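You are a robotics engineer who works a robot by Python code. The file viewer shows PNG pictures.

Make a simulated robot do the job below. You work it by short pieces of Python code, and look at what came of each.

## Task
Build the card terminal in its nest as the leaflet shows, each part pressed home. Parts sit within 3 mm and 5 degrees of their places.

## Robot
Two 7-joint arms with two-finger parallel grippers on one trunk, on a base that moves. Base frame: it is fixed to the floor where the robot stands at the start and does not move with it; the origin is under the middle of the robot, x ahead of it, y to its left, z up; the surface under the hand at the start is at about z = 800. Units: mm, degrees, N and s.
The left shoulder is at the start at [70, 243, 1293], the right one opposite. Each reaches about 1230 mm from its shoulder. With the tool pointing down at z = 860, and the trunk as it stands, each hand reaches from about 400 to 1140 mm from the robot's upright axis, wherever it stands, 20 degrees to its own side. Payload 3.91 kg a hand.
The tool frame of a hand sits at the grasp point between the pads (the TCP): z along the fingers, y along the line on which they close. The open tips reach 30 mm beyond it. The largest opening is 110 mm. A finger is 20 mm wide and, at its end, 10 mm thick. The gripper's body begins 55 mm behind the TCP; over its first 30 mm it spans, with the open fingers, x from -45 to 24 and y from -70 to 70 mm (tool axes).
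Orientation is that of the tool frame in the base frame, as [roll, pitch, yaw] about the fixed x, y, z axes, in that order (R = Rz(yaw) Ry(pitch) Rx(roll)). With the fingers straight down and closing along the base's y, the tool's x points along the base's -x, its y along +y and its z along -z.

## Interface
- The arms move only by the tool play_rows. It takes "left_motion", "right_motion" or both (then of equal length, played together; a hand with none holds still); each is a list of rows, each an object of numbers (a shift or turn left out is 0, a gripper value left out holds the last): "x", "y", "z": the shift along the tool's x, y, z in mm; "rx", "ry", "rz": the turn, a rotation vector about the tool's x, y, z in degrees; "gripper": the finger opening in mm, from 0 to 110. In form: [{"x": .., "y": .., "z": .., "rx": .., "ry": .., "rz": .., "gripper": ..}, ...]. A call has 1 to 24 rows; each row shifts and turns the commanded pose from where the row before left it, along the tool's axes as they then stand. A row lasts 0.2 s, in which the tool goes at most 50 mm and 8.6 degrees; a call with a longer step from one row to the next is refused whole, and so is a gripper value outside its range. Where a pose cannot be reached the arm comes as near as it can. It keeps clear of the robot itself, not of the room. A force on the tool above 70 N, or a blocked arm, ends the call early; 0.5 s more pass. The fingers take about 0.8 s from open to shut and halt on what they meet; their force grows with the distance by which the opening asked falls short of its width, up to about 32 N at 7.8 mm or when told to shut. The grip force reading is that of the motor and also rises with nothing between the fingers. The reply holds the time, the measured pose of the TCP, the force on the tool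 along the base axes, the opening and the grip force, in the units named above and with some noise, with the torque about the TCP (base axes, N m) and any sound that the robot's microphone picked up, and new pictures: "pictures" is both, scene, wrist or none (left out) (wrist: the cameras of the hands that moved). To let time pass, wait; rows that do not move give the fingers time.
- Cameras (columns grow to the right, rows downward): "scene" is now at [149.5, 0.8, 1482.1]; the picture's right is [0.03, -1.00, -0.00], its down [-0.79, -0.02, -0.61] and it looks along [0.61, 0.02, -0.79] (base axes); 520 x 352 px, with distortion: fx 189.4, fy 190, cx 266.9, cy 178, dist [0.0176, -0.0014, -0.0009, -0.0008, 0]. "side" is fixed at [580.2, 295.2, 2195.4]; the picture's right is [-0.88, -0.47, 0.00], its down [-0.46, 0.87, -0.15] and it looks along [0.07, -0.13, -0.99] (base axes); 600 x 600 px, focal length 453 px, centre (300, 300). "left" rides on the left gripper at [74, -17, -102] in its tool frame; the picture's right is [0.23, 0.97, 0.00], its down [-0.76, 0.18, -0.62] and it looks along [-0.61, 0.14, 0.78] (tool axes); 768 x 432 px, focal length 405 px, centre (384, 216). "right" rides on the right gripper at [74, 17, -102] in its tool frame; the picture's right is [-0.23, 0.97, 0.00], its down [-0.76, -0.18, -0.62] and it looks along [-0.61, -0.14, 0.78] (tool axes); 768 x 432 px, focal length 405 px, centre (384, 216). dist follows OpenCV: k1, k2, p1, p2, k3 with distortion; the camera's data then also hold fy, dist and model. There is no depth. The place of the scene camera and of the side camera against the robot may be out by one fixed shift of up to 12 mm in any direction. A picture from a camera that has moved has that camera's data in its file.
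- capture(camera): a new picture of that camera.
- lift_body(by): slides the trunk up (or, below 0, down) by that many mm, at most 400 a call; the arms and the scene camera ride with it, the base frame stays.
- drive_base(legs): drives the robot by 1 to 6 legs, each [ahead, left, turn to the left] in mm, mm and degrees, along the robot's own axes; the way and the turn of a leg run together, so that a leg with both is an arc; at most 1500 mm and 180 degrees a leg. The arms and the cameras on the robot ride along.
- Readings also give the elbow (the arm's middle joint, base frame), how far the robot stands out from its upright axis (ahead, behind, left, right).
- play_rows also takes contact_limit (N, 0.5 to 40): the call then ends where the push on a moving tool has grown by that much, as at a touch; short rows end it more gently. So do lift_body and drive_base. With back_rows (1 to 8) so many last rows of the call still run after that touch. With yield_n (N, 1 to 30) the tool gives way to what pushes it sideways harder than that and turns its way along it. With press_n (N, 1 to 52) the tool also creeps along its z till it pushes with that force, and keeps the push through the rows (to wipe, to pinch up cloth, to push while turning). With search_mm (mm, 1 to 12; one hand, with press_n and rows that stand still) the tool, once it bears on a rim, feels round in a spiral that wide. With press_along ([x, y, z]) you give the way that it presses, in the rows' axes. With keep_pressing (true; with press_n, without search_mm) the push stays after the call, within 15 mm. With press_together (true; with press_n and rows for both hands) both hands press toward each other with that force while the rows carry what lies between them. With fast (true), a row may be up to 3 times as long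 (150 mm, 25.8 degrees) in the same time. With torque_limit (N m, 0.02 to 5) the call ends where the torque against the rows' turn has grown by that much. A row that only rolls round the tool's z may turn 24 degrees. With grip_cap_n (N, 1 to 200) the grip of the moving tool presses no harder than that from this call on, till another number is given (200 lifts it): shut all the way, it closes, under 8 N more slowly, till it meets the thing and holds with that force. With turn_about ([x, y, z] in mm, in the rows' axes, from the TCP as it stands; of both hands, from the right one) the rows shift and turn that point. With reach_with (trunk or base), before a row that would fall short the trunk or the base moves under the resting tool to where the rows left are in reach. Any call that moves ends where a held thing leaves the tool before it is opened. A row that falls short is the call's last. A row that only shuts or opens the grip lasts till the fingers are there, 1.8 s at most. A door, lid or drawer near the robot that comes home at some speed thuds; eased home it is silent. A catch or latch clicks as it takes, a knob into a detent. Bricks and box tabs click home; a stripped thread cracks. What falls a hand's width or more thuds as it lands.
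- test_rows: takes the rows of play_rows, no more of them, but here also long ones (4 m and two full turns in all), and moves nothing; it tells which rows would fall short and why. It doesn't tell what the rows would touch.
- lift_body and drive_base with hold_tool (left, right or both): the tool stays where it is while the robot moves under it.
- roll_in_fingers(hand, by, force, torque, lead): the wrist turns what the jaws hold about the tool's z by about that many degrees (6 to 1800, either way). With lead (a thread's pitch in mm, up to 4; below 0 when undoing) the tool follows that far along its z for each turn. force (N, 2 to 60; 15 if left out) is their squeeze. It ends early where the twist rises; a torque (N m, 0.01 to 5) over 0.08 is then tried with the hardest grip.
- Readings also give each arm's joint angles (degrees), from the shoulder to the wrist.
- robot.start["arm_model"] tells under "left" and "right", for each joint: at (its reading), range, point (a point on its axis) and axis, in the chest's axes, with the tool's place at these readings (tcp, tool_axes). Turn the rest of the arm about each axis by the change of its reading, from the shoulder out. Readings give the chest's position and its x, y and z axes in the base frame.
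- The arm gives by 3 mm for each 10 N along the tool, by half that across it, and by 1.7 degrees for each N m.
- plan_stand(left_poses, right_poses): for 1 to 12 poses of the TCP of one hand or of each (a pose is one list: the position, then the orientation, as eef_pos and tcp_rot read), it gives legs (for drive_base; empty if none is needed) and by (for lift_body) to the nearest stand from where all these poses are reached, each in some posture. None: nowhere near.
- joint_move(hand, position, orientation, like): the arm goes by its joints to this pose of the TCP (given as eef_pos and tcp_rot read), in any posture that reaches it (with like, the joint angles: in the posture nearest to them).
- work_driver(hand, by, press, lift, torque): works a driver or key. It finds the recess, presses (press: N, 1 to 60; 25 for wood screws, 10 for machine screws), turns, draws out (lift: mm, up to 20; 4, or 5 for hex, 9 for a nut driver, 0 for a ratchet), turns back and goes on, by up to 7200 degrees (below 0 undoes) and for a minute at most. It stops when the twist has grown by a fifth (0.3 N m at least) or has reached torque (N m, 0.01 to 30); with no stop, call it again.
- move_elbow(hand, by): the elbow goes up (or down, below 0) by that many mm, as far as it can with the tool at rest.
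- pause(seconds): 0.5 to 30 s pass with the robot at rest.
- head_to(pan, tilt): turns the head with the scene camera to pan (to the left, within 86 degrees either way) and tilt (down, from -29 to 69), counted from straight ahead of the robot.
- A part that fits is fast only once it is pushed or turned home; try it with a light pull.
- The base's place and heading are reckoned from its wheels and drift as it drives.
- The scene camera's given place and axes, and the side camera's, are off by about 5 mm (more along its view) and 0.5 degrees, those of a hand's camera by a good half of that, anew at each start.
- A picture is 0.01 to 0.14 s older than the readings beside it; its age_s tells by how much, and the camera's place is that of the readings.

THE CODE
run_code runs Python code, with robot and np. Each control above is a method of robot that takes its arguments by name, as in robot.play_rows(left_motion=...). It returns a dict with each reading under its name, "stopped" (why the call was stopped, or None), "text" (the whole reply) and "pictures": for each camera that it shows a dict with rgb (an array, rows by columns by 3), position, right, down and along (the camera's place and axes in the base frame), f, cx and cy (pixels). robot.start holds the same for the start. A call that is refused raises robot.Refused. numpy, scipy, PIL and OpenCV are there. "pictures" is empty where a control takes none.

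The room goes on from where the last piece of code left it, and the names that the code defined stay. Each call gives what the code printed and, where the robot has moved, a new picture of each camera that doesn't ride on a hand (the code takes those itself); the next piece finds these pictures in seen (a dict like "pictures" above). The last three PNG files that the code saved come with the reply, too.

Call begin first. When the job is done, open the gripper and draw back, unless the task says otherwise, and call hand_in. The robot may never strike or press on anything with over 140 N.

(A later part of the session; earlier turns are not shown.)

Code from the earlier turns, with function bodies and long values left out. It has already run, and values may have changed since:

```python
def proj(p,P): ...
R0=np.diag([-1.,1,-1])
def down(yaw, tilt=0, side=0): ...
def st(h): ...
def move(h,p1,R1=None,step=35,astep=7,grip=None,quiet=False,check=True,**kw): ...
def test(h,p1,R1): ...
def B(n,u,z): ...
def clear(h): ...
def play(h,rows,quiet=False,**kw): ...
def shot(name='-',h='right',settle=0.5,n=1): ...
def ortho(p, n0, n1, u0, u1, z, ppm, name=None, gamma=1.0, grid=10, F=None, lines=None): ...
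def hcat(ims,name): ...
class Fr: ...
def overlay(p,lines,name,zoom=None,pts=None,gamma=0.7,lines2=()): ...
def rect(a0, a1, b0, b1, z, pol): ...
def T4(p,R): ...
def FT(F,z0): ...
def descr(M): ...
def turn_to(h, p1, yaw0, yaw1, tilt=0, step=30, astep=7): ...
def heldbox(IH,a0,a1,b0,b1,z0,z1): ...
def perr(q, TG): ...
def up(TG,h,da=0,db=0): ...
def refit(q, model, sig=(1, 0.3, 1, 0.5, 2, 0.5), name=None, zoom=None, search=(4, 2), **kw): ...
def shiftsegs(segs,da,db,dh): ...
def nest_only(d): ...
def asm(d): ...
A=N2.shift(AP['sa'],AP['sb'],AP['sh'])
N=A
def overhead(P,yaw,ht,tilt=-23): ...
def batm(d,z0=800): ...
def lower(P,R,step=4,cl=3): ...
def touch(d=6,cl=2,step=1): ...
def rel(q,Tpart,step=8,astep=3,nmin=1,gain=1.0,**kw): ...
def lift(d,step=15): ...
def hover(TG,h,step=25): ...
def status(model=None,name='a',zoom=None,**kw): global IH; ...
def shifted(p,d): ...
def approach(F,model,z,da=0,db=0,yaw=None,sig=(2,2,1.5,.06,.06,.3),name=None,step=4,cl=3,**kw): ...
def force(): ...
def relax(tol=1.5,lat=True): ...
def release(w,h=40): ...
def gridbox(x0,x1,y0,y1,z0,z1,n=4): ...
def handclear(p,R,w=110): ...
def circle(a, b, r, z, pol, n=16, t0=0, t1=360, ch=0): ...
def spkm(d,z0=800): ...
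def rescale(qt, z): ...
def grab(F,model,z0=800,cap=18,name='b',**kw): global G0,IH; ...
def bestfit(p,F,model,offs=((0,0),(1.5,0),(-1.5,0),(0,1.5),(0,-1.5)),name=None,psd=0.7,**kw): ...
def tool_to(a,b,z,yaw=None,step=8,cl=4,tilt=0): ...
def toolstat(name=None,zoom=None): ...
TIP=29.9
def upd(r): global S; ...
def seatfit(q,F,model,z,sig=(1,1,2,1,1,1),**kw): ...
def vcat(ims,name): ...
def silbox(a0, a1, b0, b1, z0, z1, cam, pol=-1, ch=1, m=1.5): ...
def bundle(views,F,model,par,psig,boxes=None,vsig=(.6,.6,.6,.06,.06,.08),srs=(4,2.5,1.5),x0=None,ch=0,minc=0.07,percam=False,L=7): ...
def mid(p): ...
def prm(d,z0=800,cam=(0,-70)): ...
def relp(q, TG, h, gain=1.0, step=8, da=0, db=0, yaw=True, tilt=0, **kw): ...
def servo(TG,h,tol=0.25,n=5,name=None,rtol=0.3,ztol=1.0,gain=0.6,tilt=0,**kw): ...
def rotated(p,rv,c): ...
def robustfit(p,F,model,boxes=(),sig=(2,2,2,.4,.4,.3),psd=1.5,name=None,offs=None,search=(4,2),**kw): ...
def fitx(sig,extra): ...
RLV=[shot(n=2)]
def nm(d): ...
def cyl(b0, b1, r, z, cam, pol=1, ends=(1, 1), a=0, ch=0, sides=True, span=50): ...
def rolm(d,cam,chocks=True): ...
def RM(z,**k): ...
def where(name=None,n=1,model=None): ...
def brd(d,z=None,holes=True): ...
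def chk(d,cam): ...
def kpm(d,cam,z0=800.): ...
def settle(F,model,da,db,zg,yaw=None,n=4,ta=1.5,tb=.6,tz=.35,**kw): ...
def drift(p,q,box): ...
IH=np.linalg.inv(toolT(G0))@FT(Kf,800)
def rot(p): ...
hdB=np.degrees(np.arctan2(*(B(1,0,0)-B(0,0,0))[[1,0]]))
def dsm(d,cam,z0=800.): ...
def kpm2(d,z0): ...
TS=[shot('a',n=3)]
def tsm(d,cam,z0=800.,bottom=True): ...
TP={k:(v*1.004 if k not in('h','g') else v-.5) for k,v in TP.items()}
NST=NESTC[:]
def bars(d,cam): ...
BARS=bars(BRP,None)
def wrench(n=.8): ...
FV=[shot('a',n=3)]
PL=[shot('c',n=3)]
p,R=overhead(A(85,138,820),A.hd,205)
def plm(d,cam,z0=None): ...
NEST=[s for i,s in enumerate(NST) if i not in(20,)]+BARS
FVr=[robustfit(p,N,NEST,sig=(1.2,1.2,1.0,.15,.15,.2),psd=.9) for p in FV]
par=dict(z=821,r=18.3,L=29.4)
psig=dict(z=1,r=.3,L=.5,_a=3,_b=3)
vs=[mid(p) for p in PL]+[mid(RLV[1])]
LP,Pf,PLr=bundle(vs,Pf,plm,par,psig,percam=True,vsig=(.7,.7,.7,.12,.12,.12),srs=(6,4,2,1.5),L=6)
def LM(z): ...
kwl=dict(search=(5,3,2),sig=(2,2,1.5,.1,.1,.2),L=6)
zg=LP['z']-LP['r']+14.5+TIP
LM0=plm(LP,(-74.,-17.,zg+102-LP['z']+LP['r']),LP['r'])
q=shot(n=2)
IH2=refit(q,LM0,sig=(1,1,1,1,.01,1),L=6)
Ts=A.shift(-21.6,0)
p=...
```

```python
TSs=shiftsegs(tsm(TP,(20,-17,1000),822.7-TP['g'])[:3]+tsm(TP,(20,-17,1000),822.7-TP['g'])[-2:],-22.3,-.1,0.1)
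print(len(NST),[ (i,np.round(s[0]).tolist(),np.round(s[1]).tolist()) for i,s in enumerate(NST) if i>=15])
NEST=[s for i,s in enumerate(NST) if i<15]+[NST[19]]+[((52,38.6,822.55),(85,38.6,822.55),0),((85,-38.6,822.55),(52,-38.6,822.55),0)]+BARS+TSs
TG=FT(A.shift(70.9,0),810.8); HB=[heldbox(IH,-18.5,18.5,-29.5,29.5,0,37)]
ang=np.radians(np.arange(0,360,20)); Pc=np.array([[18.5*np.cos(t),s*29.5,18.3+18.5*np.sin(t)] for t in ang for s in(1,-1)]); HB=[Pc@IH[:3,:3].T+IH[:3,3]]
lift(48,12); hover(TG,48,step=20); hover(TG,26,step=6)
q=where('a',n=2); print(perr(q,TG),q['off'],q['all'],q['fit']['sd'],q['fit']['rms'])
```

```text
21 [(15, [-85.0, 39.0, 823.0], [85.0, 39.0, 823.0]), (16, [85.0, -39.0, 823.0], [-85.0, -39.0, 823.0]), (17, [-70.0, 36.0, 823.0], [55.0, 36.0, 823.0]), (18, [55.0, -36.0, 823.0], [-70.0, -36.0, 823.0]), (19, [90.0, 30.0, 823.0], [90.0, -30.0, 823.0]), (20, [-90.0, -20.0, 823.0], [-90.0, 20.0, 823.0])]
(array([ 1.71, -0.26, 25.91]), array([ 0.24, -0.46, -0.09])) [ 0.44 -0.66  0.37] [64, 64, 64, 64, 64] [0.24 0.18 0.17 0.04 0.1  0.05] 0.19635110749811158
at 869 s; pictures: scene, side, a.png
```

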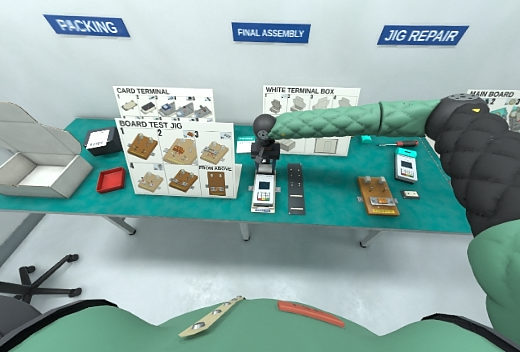

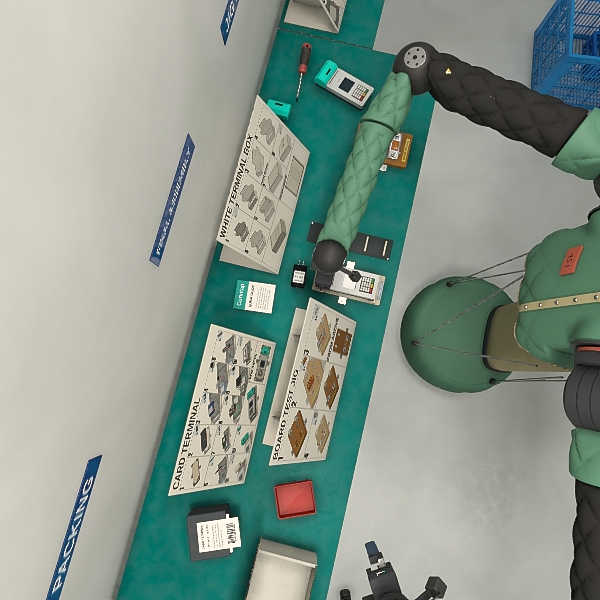

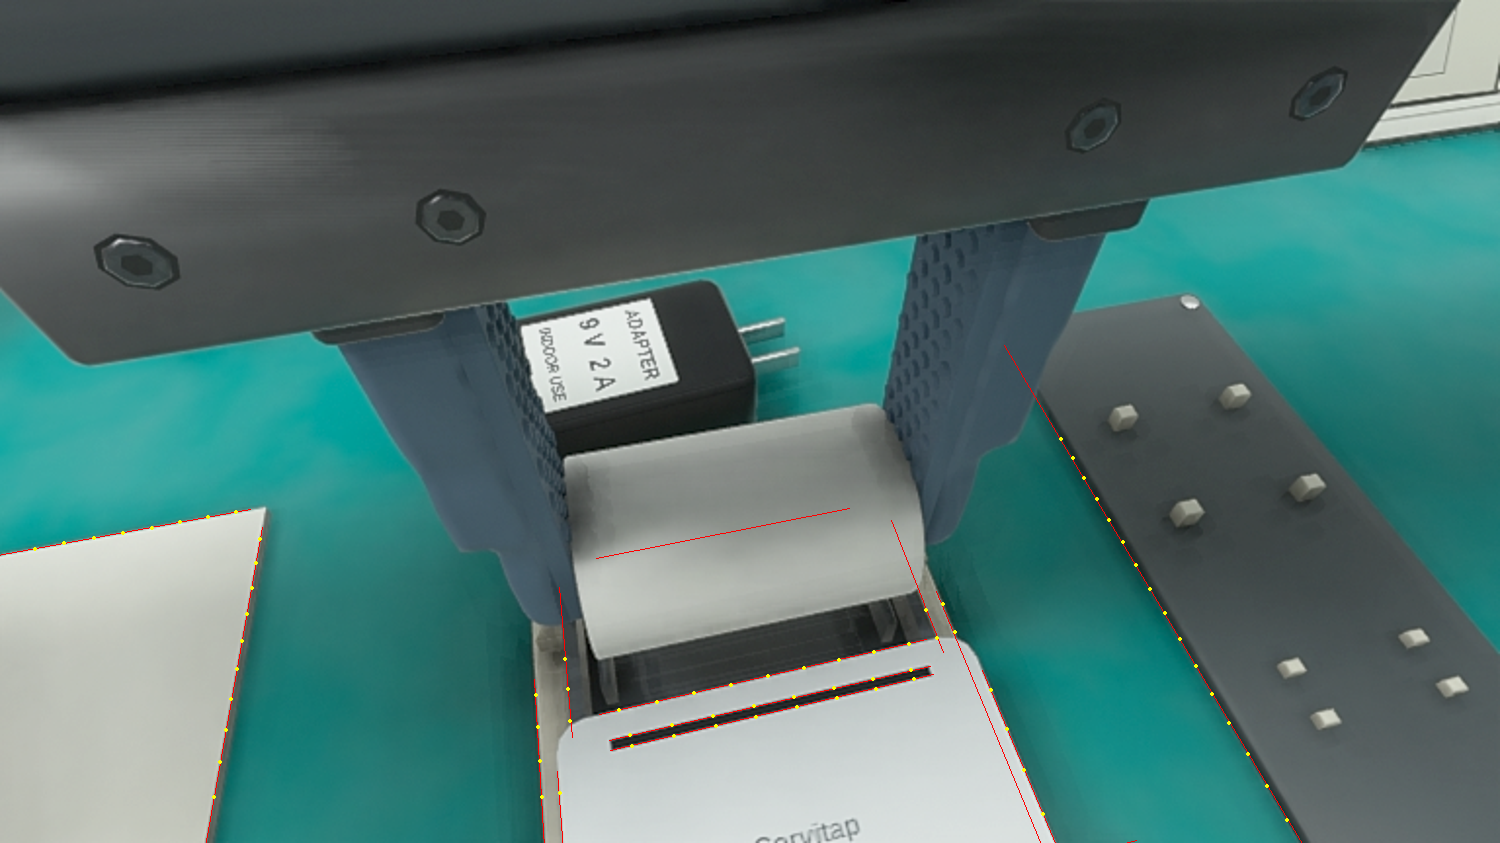

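```python
q=servo(TG,18,contact_limit=3,step=4,n=2,gain=.6,tol=.5,tilt=.5)
q=servo(TG,10,contact_limit=3,step=3,n=5,gain=.5,tol=.35,tilt=.5)
r=relp(q,TG,-2,gain=.6,step=1,contact_limit=3)
q=status(None,name='a')
```

```text
servo [ 1.71 -0.21 25.5 ] [ 0.25 -0.45 -0.09] n 75 rms 0.20 F [0.1, 0.3, -1.4]
  servo [ 0.69  1.05 18.36] [ 0.17  0.1  -0.08] n 73 rms 0.20 F [0.6, 0.9, -0.5]
  servo [ 0.62  0.35 17.72] [ 0.17  0.09 -0.08] n 74 rms 0.21 F [0.9, 0.2, 0.2]
  servo [ 0.6   0.34 17.74] [ 0.17  0.09 -0.08] n 74 rms 0.20 F [-0.8, -0.7, -1.2]
  servo [-0.74  0.74 10.48] [ 0.06  0.02 -0.09] n 75 rms 0.22 F [-0.3, 0.1, -0.5]
  servo [-0.79 -0.12  8.93] [ 0.06  0.02 -0.1 ] n 69 rms 0.26 F [0.0, 0.5, -0.6]
  servo [ 0.28 -0.02 10.4 ] [ 0.06  0.04 -0.11] n 74 rms 0.23 F [0.7, 0.0, -0.8]
  >> stopped in row 12 (right hand): the force on the tool changed by as much as was asked; the commanded pose now lies on the row's line, as far along as the tool got
STATUS part [ 0.5  -0.26  0.94] [-0.1   0.04  0.39] F [-0.15  0.58  0.9 ] M [-0.01, 0.03, 0.01] w 56.0
at 880 s; pictures: scene, side, a.png
```

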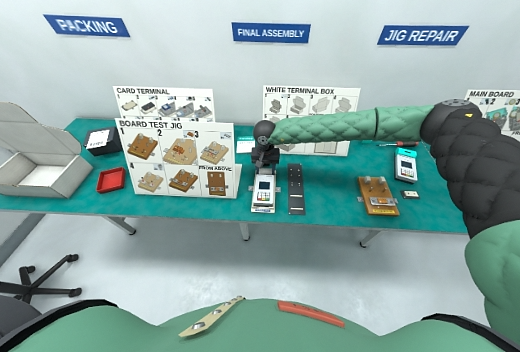

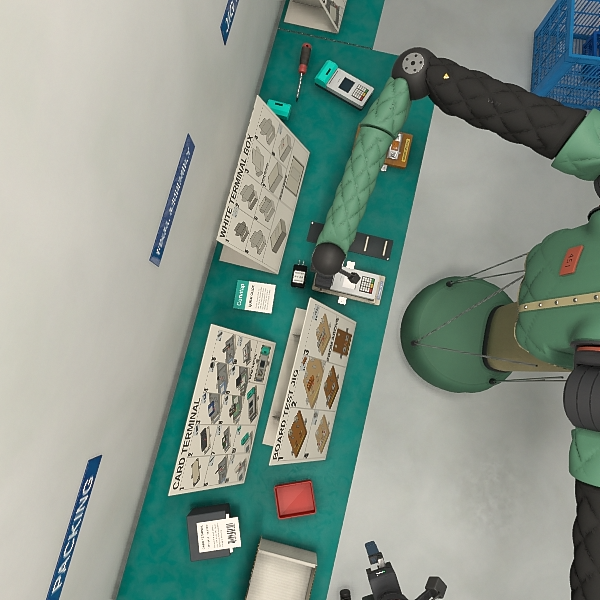

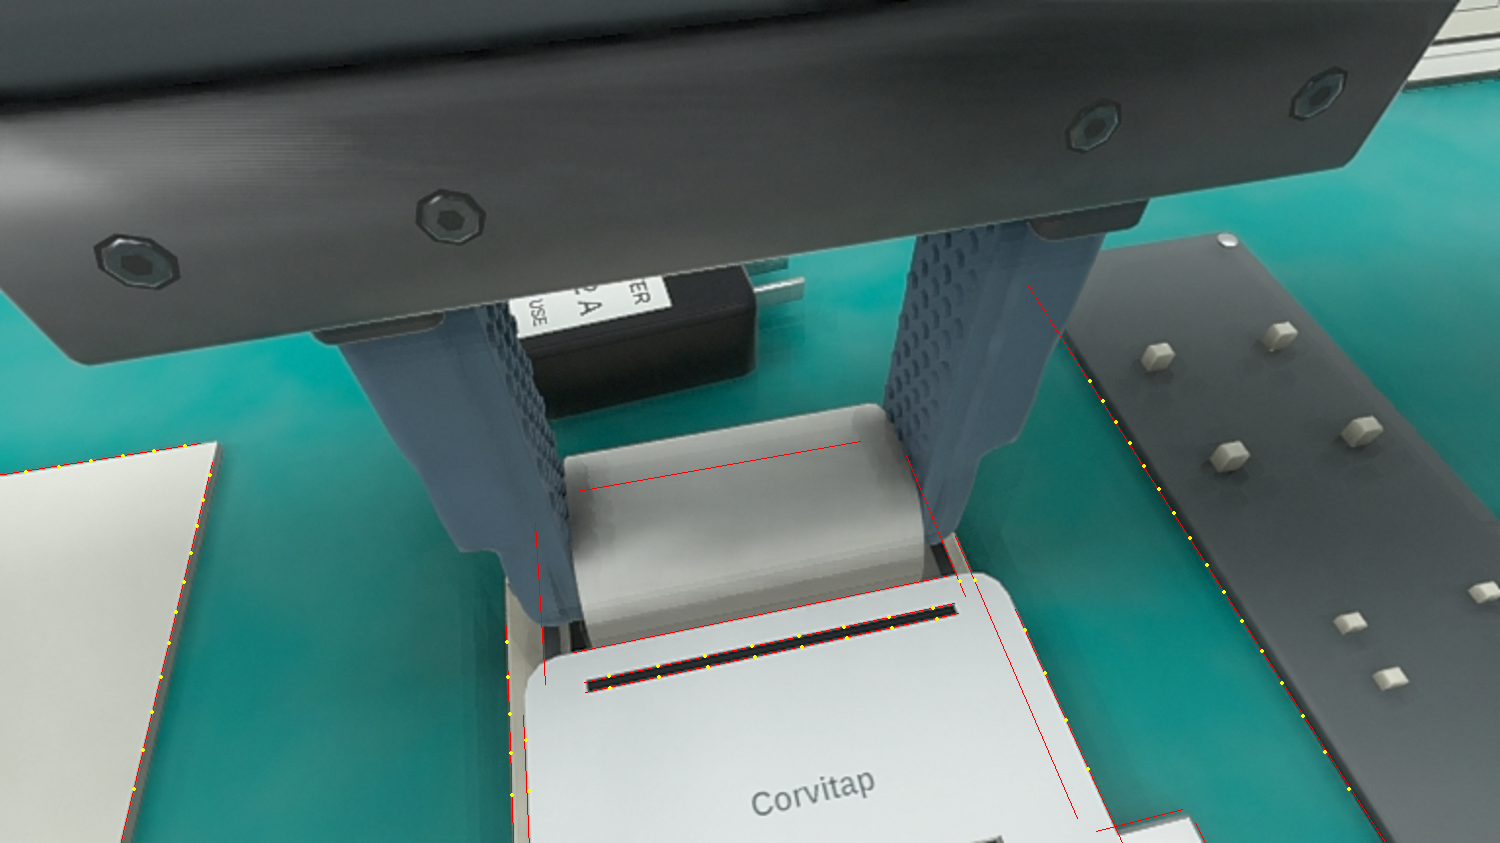

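```python
r=play('right',[dict(x=0)]*6,press_n=10); q=status(None,name=None)
relax(tol=1.2); q=status(None,name=None)
play('right',[dict(gripper=68)]); HB=[]
lift(14,4); lift(30,10); play('right',[dict(gripper=105)],quiet=True)
p,R=overhead(A(66,5,820),A.hd,215); move('right',p,R,step=20,quiet=True)
NESTR=[s for s in NEST if s is not NST[19]]
q=where('a',n=3,model=NESTR); Ps=A.shift(70.9,0); RLf=q
r=seatfit(q,Ps,plm(LP,Ps.inv(q['position']),829.8),829.8,L=6,sig=(3,2,1,.2,.01,2))
ortho(q,35,105,-50,50,823,11,'b',F=A,grid=5,gamma=.7)
```

```text
right t 881.4 pos [653.3, -1.4, 854.7] rot [-179.9, -0.5, -165.0] F [-0.2, -0.6, 9.4] M [-0.06, 0.03, 0.0] w 56.0 gf 15.6 stop None
STATUS part [ 0.59 -0.49  0.64] [-0.05  0.07  0.42] F [-1.19  0.63  8.  ] M [-0.07, 0.05, -0.02] w 56.0
relax [0.5 0.  0.1] 3
STATUS part [ 0.12 -0.41  0.82] [-0.07  0.05  0.38] F [0.51 0.02 0.6 ] M [-0.05, 0.01, 0.0] w 56.0
right t 886.3 pos [652.0, -2.3, 853.4] rot [-179.8, -0.6, -165.1] F [-0.1, 0.1, 0.1] M [-0.02, 0.01, 0.01] w 68.4 gf 0.0 stop None
  seat [ 1.23 -0.5   0.02] rot [-0.    0.    0.56] n 38 rms 0.07 sd [0.06 0.06 0.28 0.19 0.01 0.19]
at 891 s; pictures: scene, side, a.png, b.png
```

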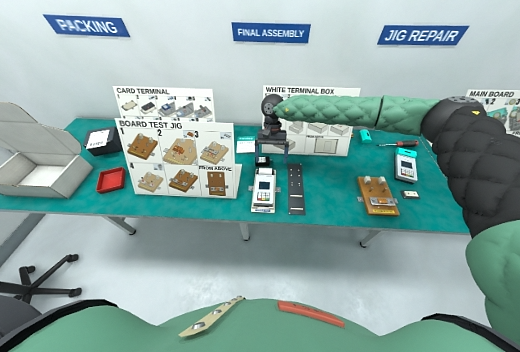

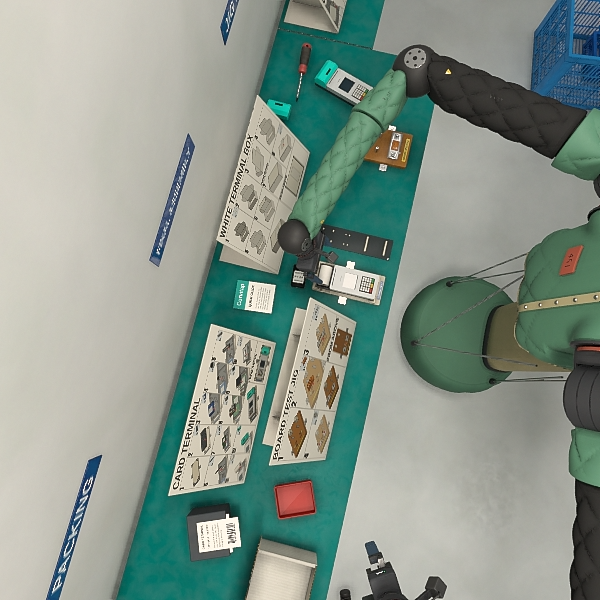

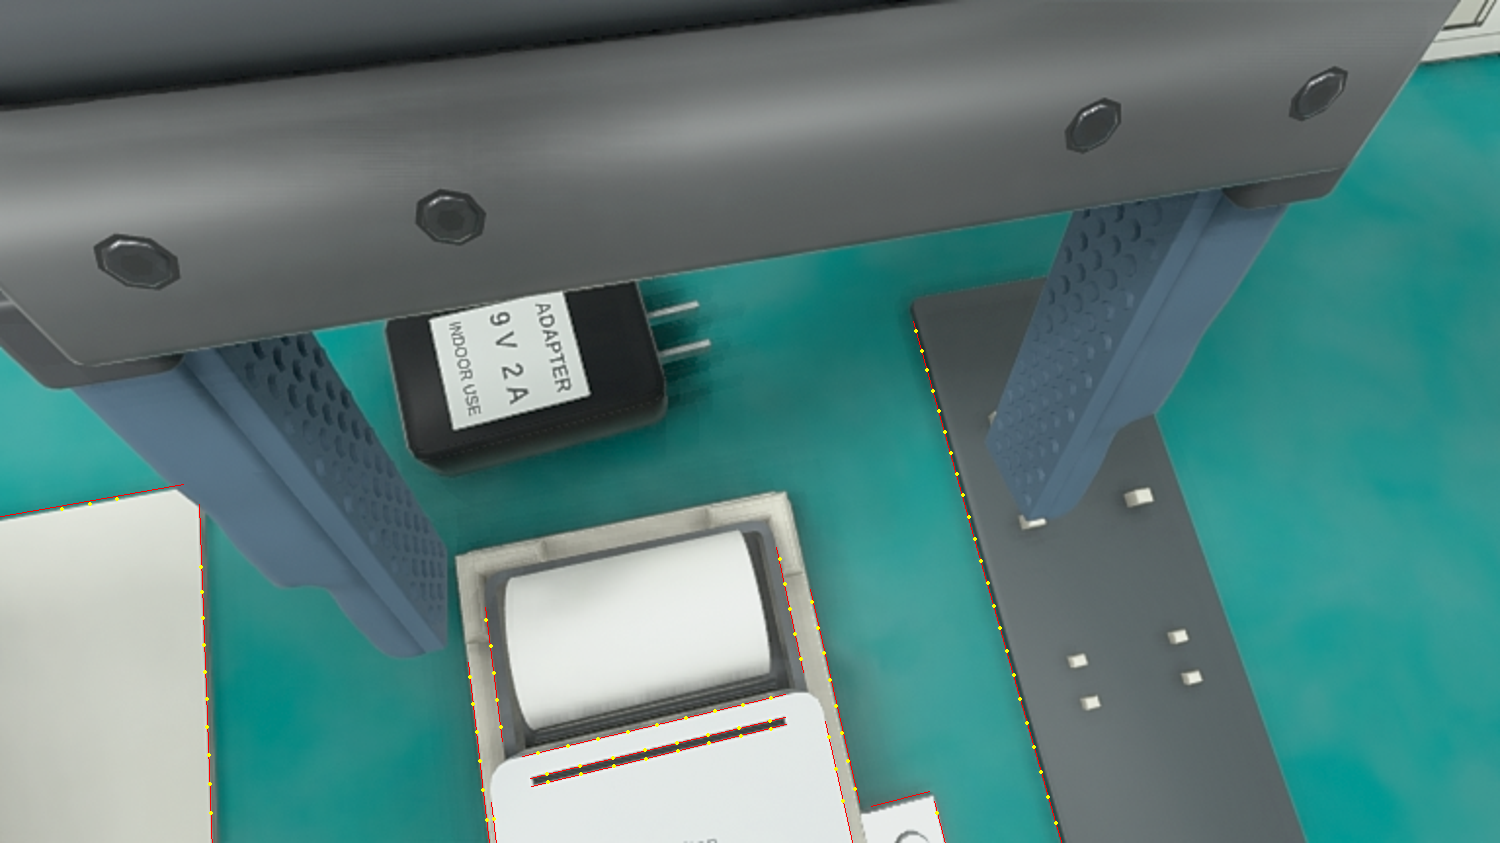

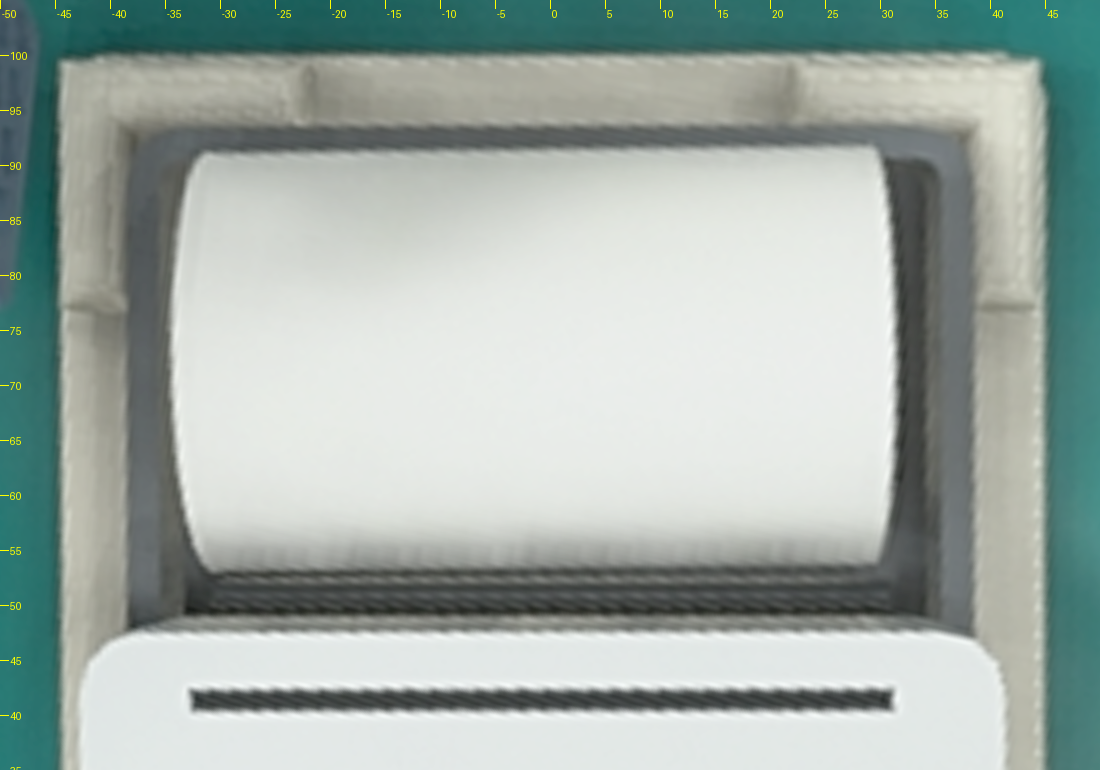

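```python
ortho(mid(TS[4]),820,960,630,750,828,7,'b')
move('right',A(70,100,960),down(A.hd),step=25,quiet=True,grip=96)
move('right',B(660,600,975),down(A.hd),step=35,quiet=True)
move('right',B(740,740,975),down(A.hd),step=30,quiet=True)
turn_to('right',B(740,740,975),A.hd,-256,astep=8); clear('right')
p=B(870,700,930); print(test('right',p,down(-256))['text'],handclear(p,down(-256),96))
```

```text
turn_to [739.75 736.52 973.3 ] [84.9, 64.6, -96.5, 90.9, -92.6, 78.7, 117.9]
tcp [739.75 736.52 973.3 ] wrist [ 740.11  735.87 1163.3 ] elbow [ 279.07  916.86 1263.2 ] forearm axis dist {'lid': 1364, 'ear': 1293, 'ctl': 791, 'btj': 679, 'wtb': 243}
every row is in reach
every row is in reach {'btj': 596, 'wtb': 61}
at 905 s; pictures: scene, side, b.png
```

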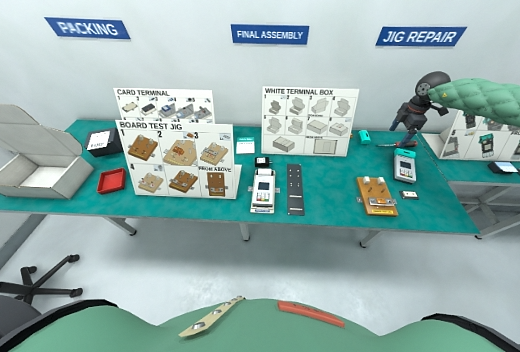

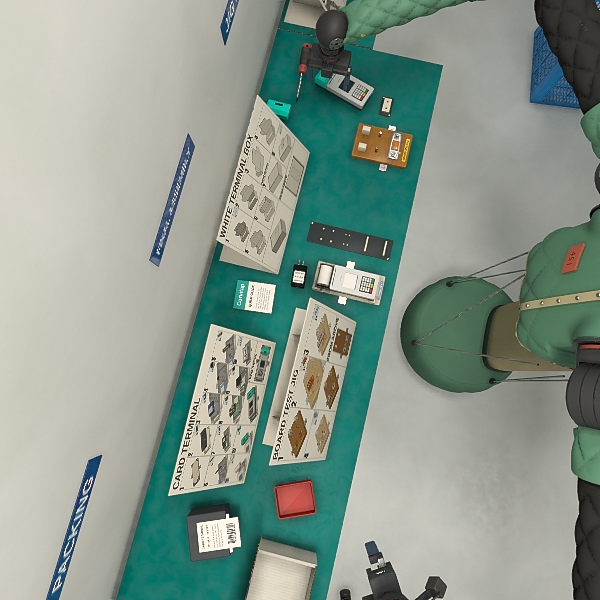

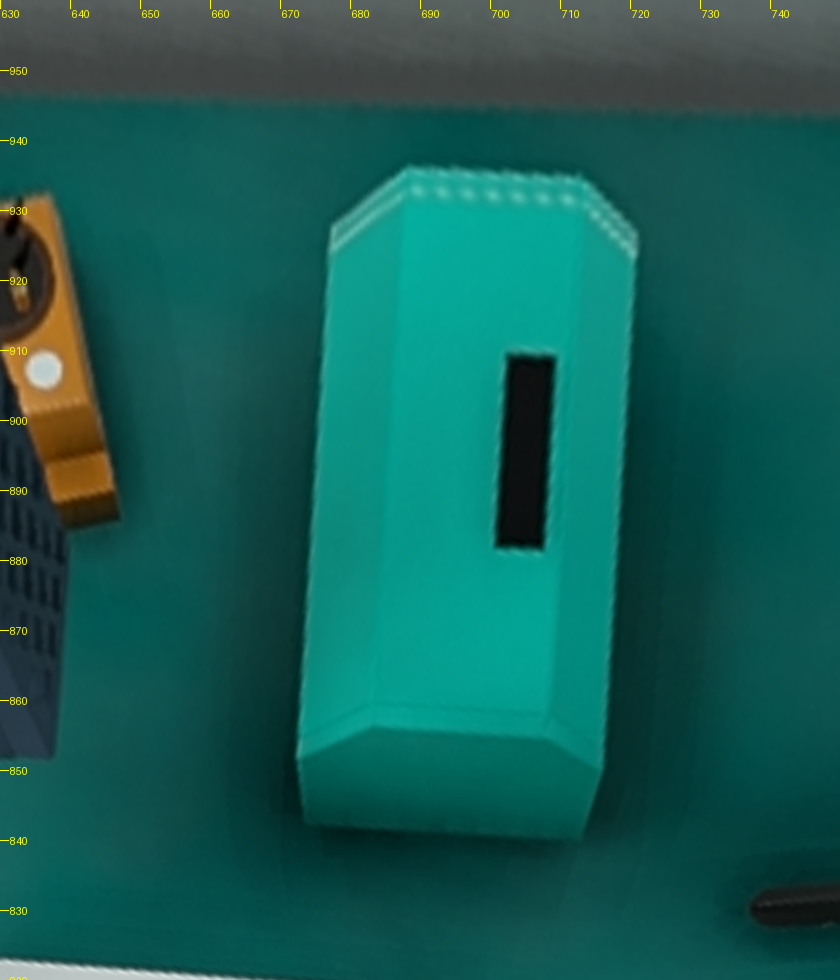

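```python
Cf=Fr(B(891,696.5,0)[:2],hdB-3.6+90)
print(test('right',Cf(0,0,838),down(Cf.hd))['text'],handclear(Cf(0,0,838),down(Cf.hd),92))
move('right',Cf(-20,-45,915),down(Cf.hd),step=22,quiet=True); CV=[shot(n=3)]
r=move('right',Cf(-45,-5,890),down(Cf.hd),step=8,quiet=True,contact_limit=5); CV.append(shot('a',n=3))
r=move('right',Cf(10,0,890),down(Cf.hd),step=8,quiet=True,contact_limit=5); CV.append(shot('b',n=3)); clear('right')
hcat([ortho(mid(p),-40,35,-50,50,833,7,F=Cf,grid=10) for p in (CV[1],CV[2])],'c')
```

```text
every row is in reach
every row is in reach {'btj': 599, 'wtb': 55}
tcp [893.93 687.41 889.8 ] wrist [ 894.94  687.15 1079.8 ] elbow [ 414.51  798.63 1217.  ] forearm axis dist {'lid': 1329, 'ear': 1256, 'ctl': 723, 'btj': 658, 'wtb': 102}
at 913 s; pictures: scene, side, a.png, b.png, c.png
```

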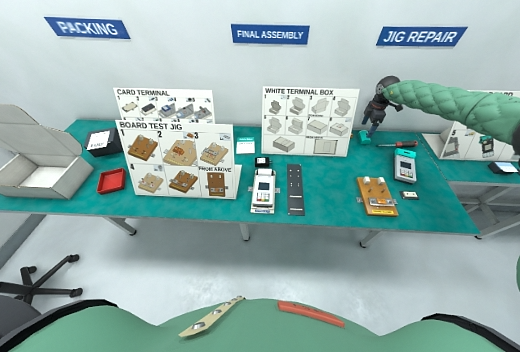

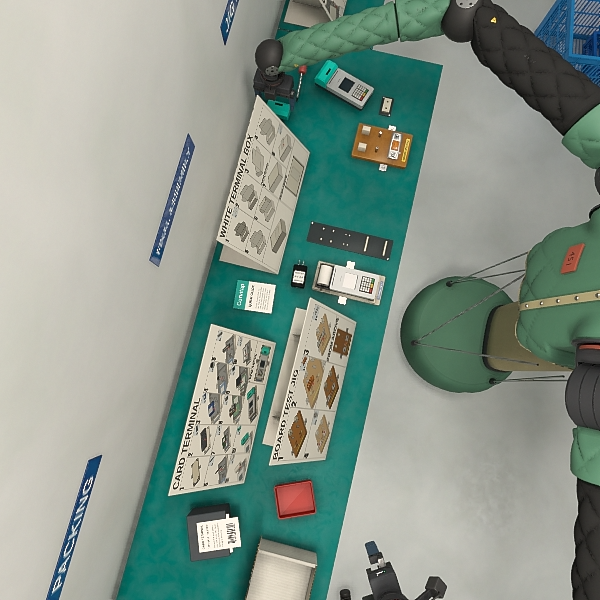

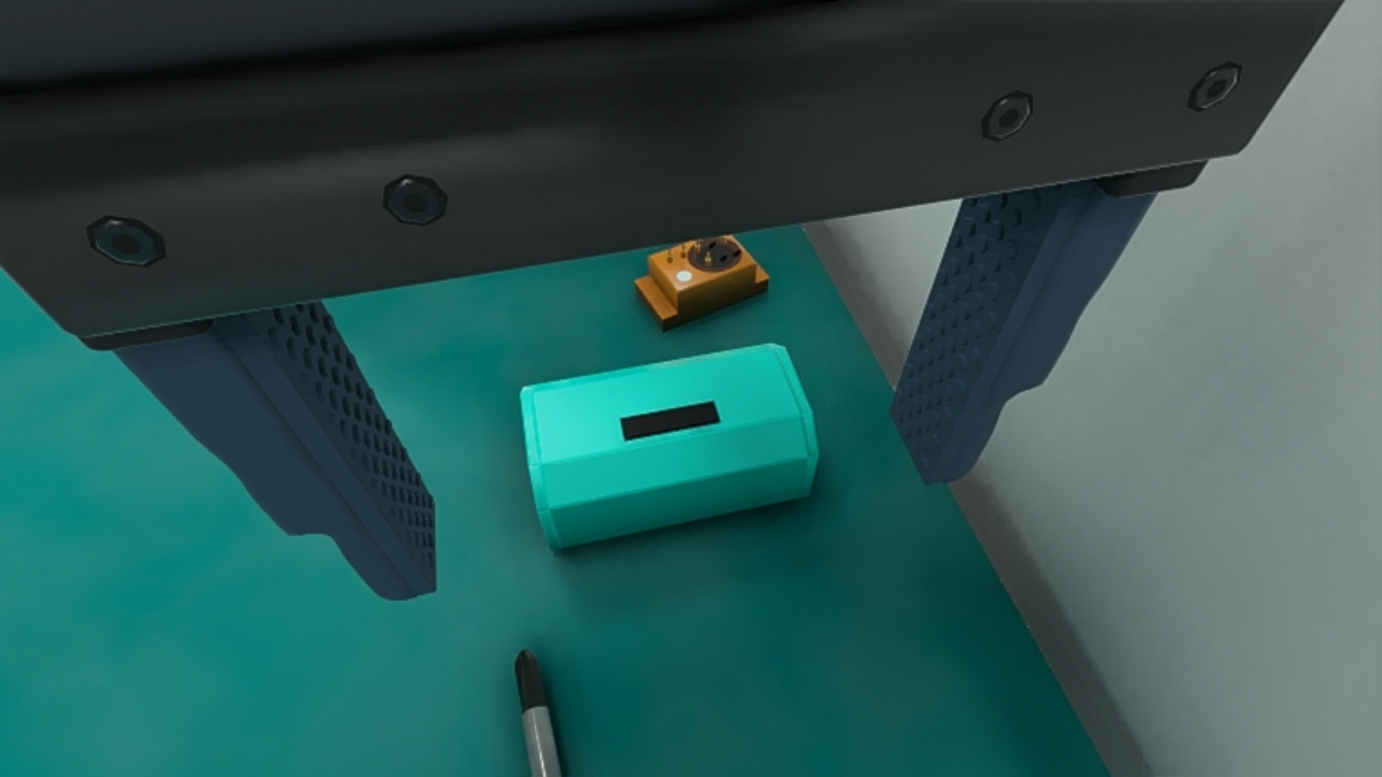

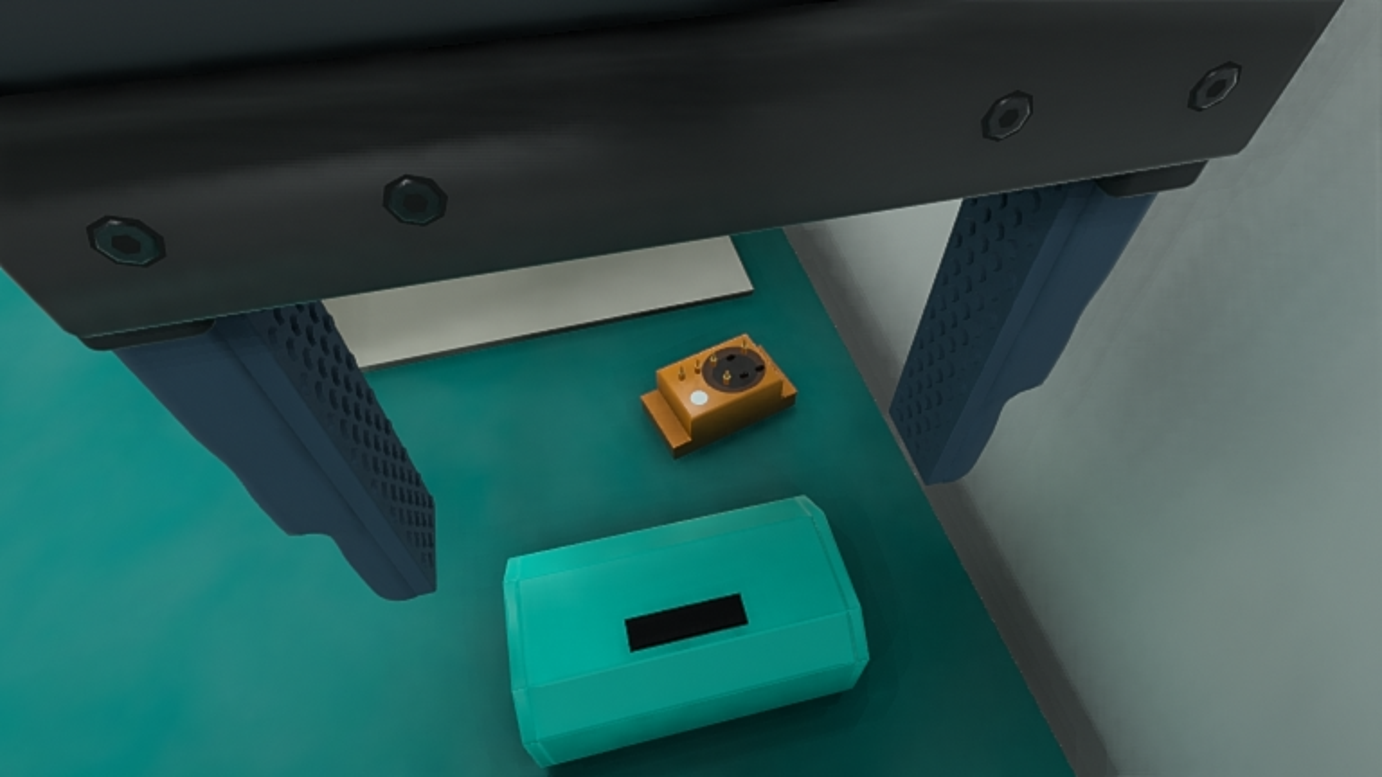

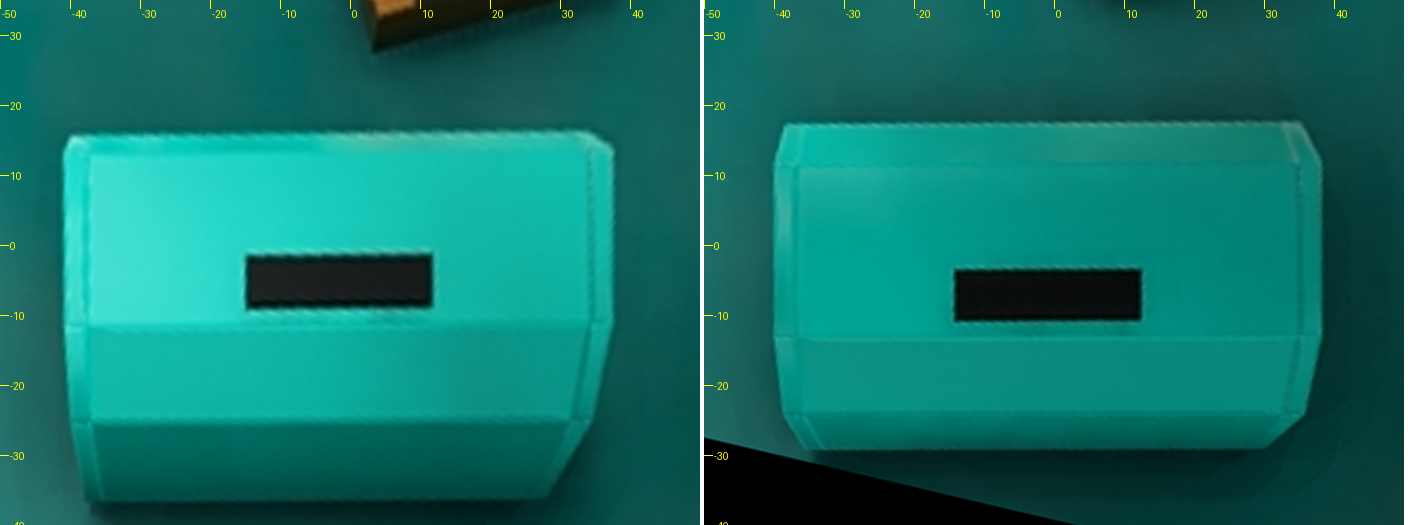

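```python
import inspect
p=shot('cur.png',2)
print(type(p), p.keys() if hasattr(p,'keys') else None)
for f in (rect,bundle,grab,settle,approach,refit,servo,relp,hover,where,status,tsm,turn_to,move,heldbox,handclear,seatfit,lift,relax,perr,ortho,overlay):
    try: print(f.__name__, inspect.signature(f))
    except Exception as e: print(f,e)
print(TP)
```

```text
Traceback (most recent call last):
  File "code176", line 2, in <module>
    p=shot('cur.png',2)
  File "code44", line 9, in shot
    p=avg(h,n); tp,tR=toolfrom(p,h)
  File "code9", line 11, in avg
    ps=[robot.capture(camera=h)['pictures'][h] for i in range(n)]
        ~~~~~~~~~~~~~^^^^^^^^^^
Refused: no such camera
at 914 s; pictures: scene, side
```

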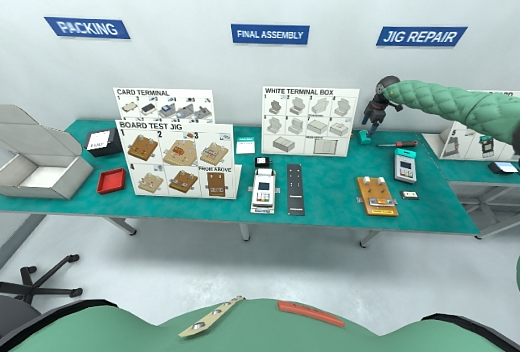

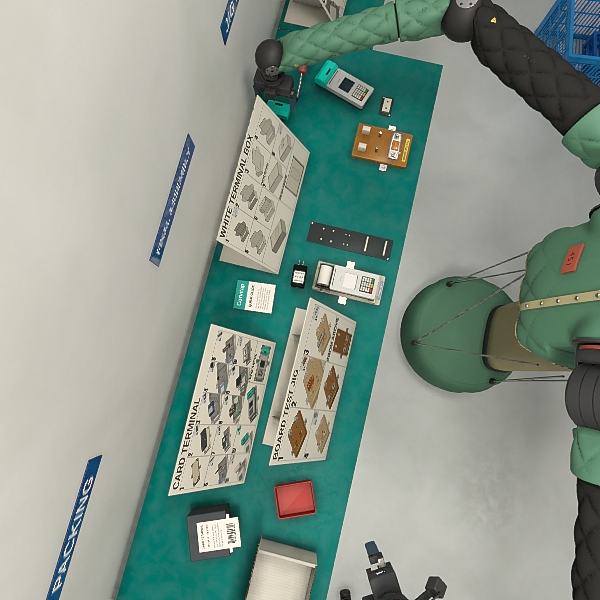

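```python
p=shot('cur')
```

```text
at 914 s; pictures: scene, side, cur.png
```

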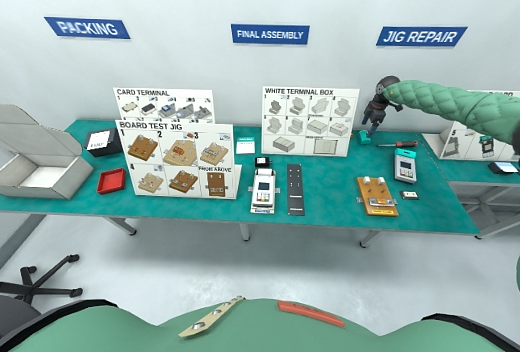

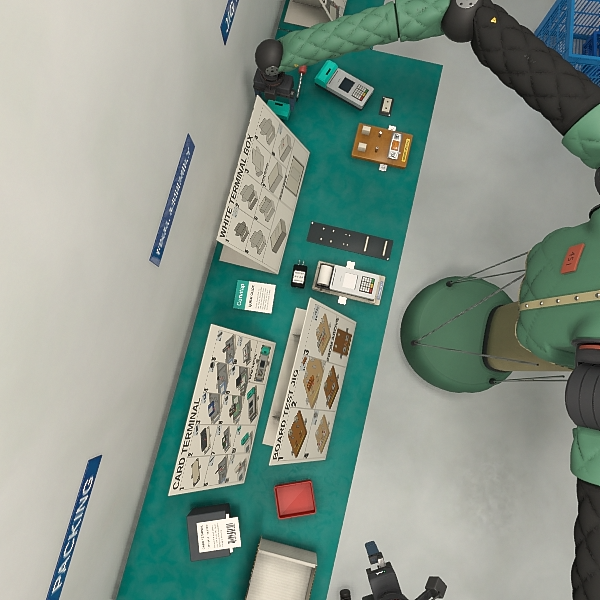

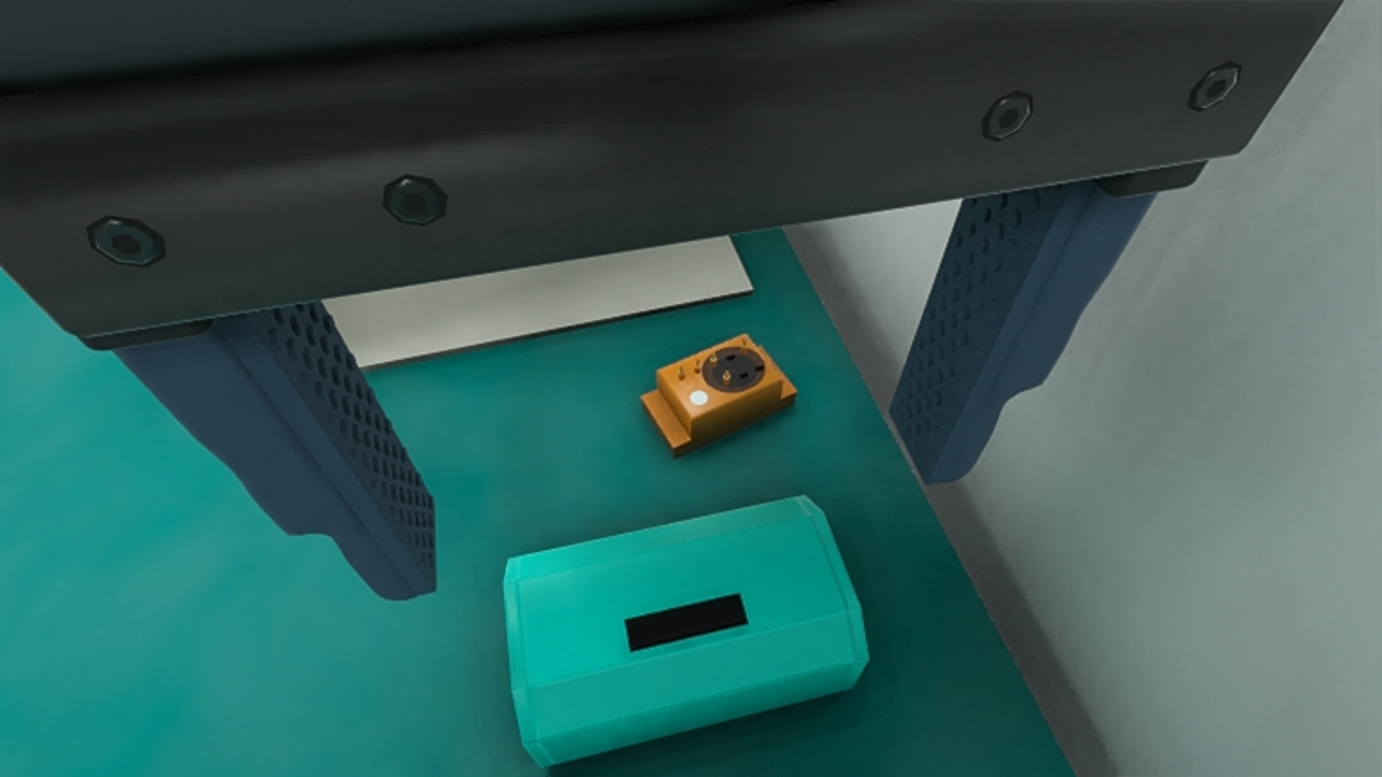

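```python
from PIL import Image
def cropF(p,F,pts,zm=5,m=15,gamma=.8):
    U=proj(p,np.array([F(*x) for x in pts])); x0,y0=np.maximum(U.min(0)-m,0).astype(int); x1,y1=np.minimum(U.max(0)+m,[767,431]).astype(int)
    im=(255*(p['rgb'][y0:y1,x0:x1]/255.)**gamma).astype(np.uint8)
    return Image.fromarray(im).resize(((x1-x0)*zm,(y1-y0)*zm),Image.LANCZOS)
box=[(a,b,z) for a in(-25,22) for b in(-41,40) for z in(800,836)]
for i,v in enumerate(CV+[TS[4]]): print(i,Cf.inv(v['position']))
cropF(CV[0],Cf,box).save('a.png');cropF(CV[1],Cf,box).save('b.png');cropF(TS[4],Cf,box,8).save('c.png')
```

```text
0 [ -91.8   -62.26 1015.37]
1 [-120.64  -23.94  996.17]
2 [-65.42 -12.95 993.87]
3 [   3.68 -142.02 1028.37]
at 914 s; pictures: a.png, b.png, c.png
```

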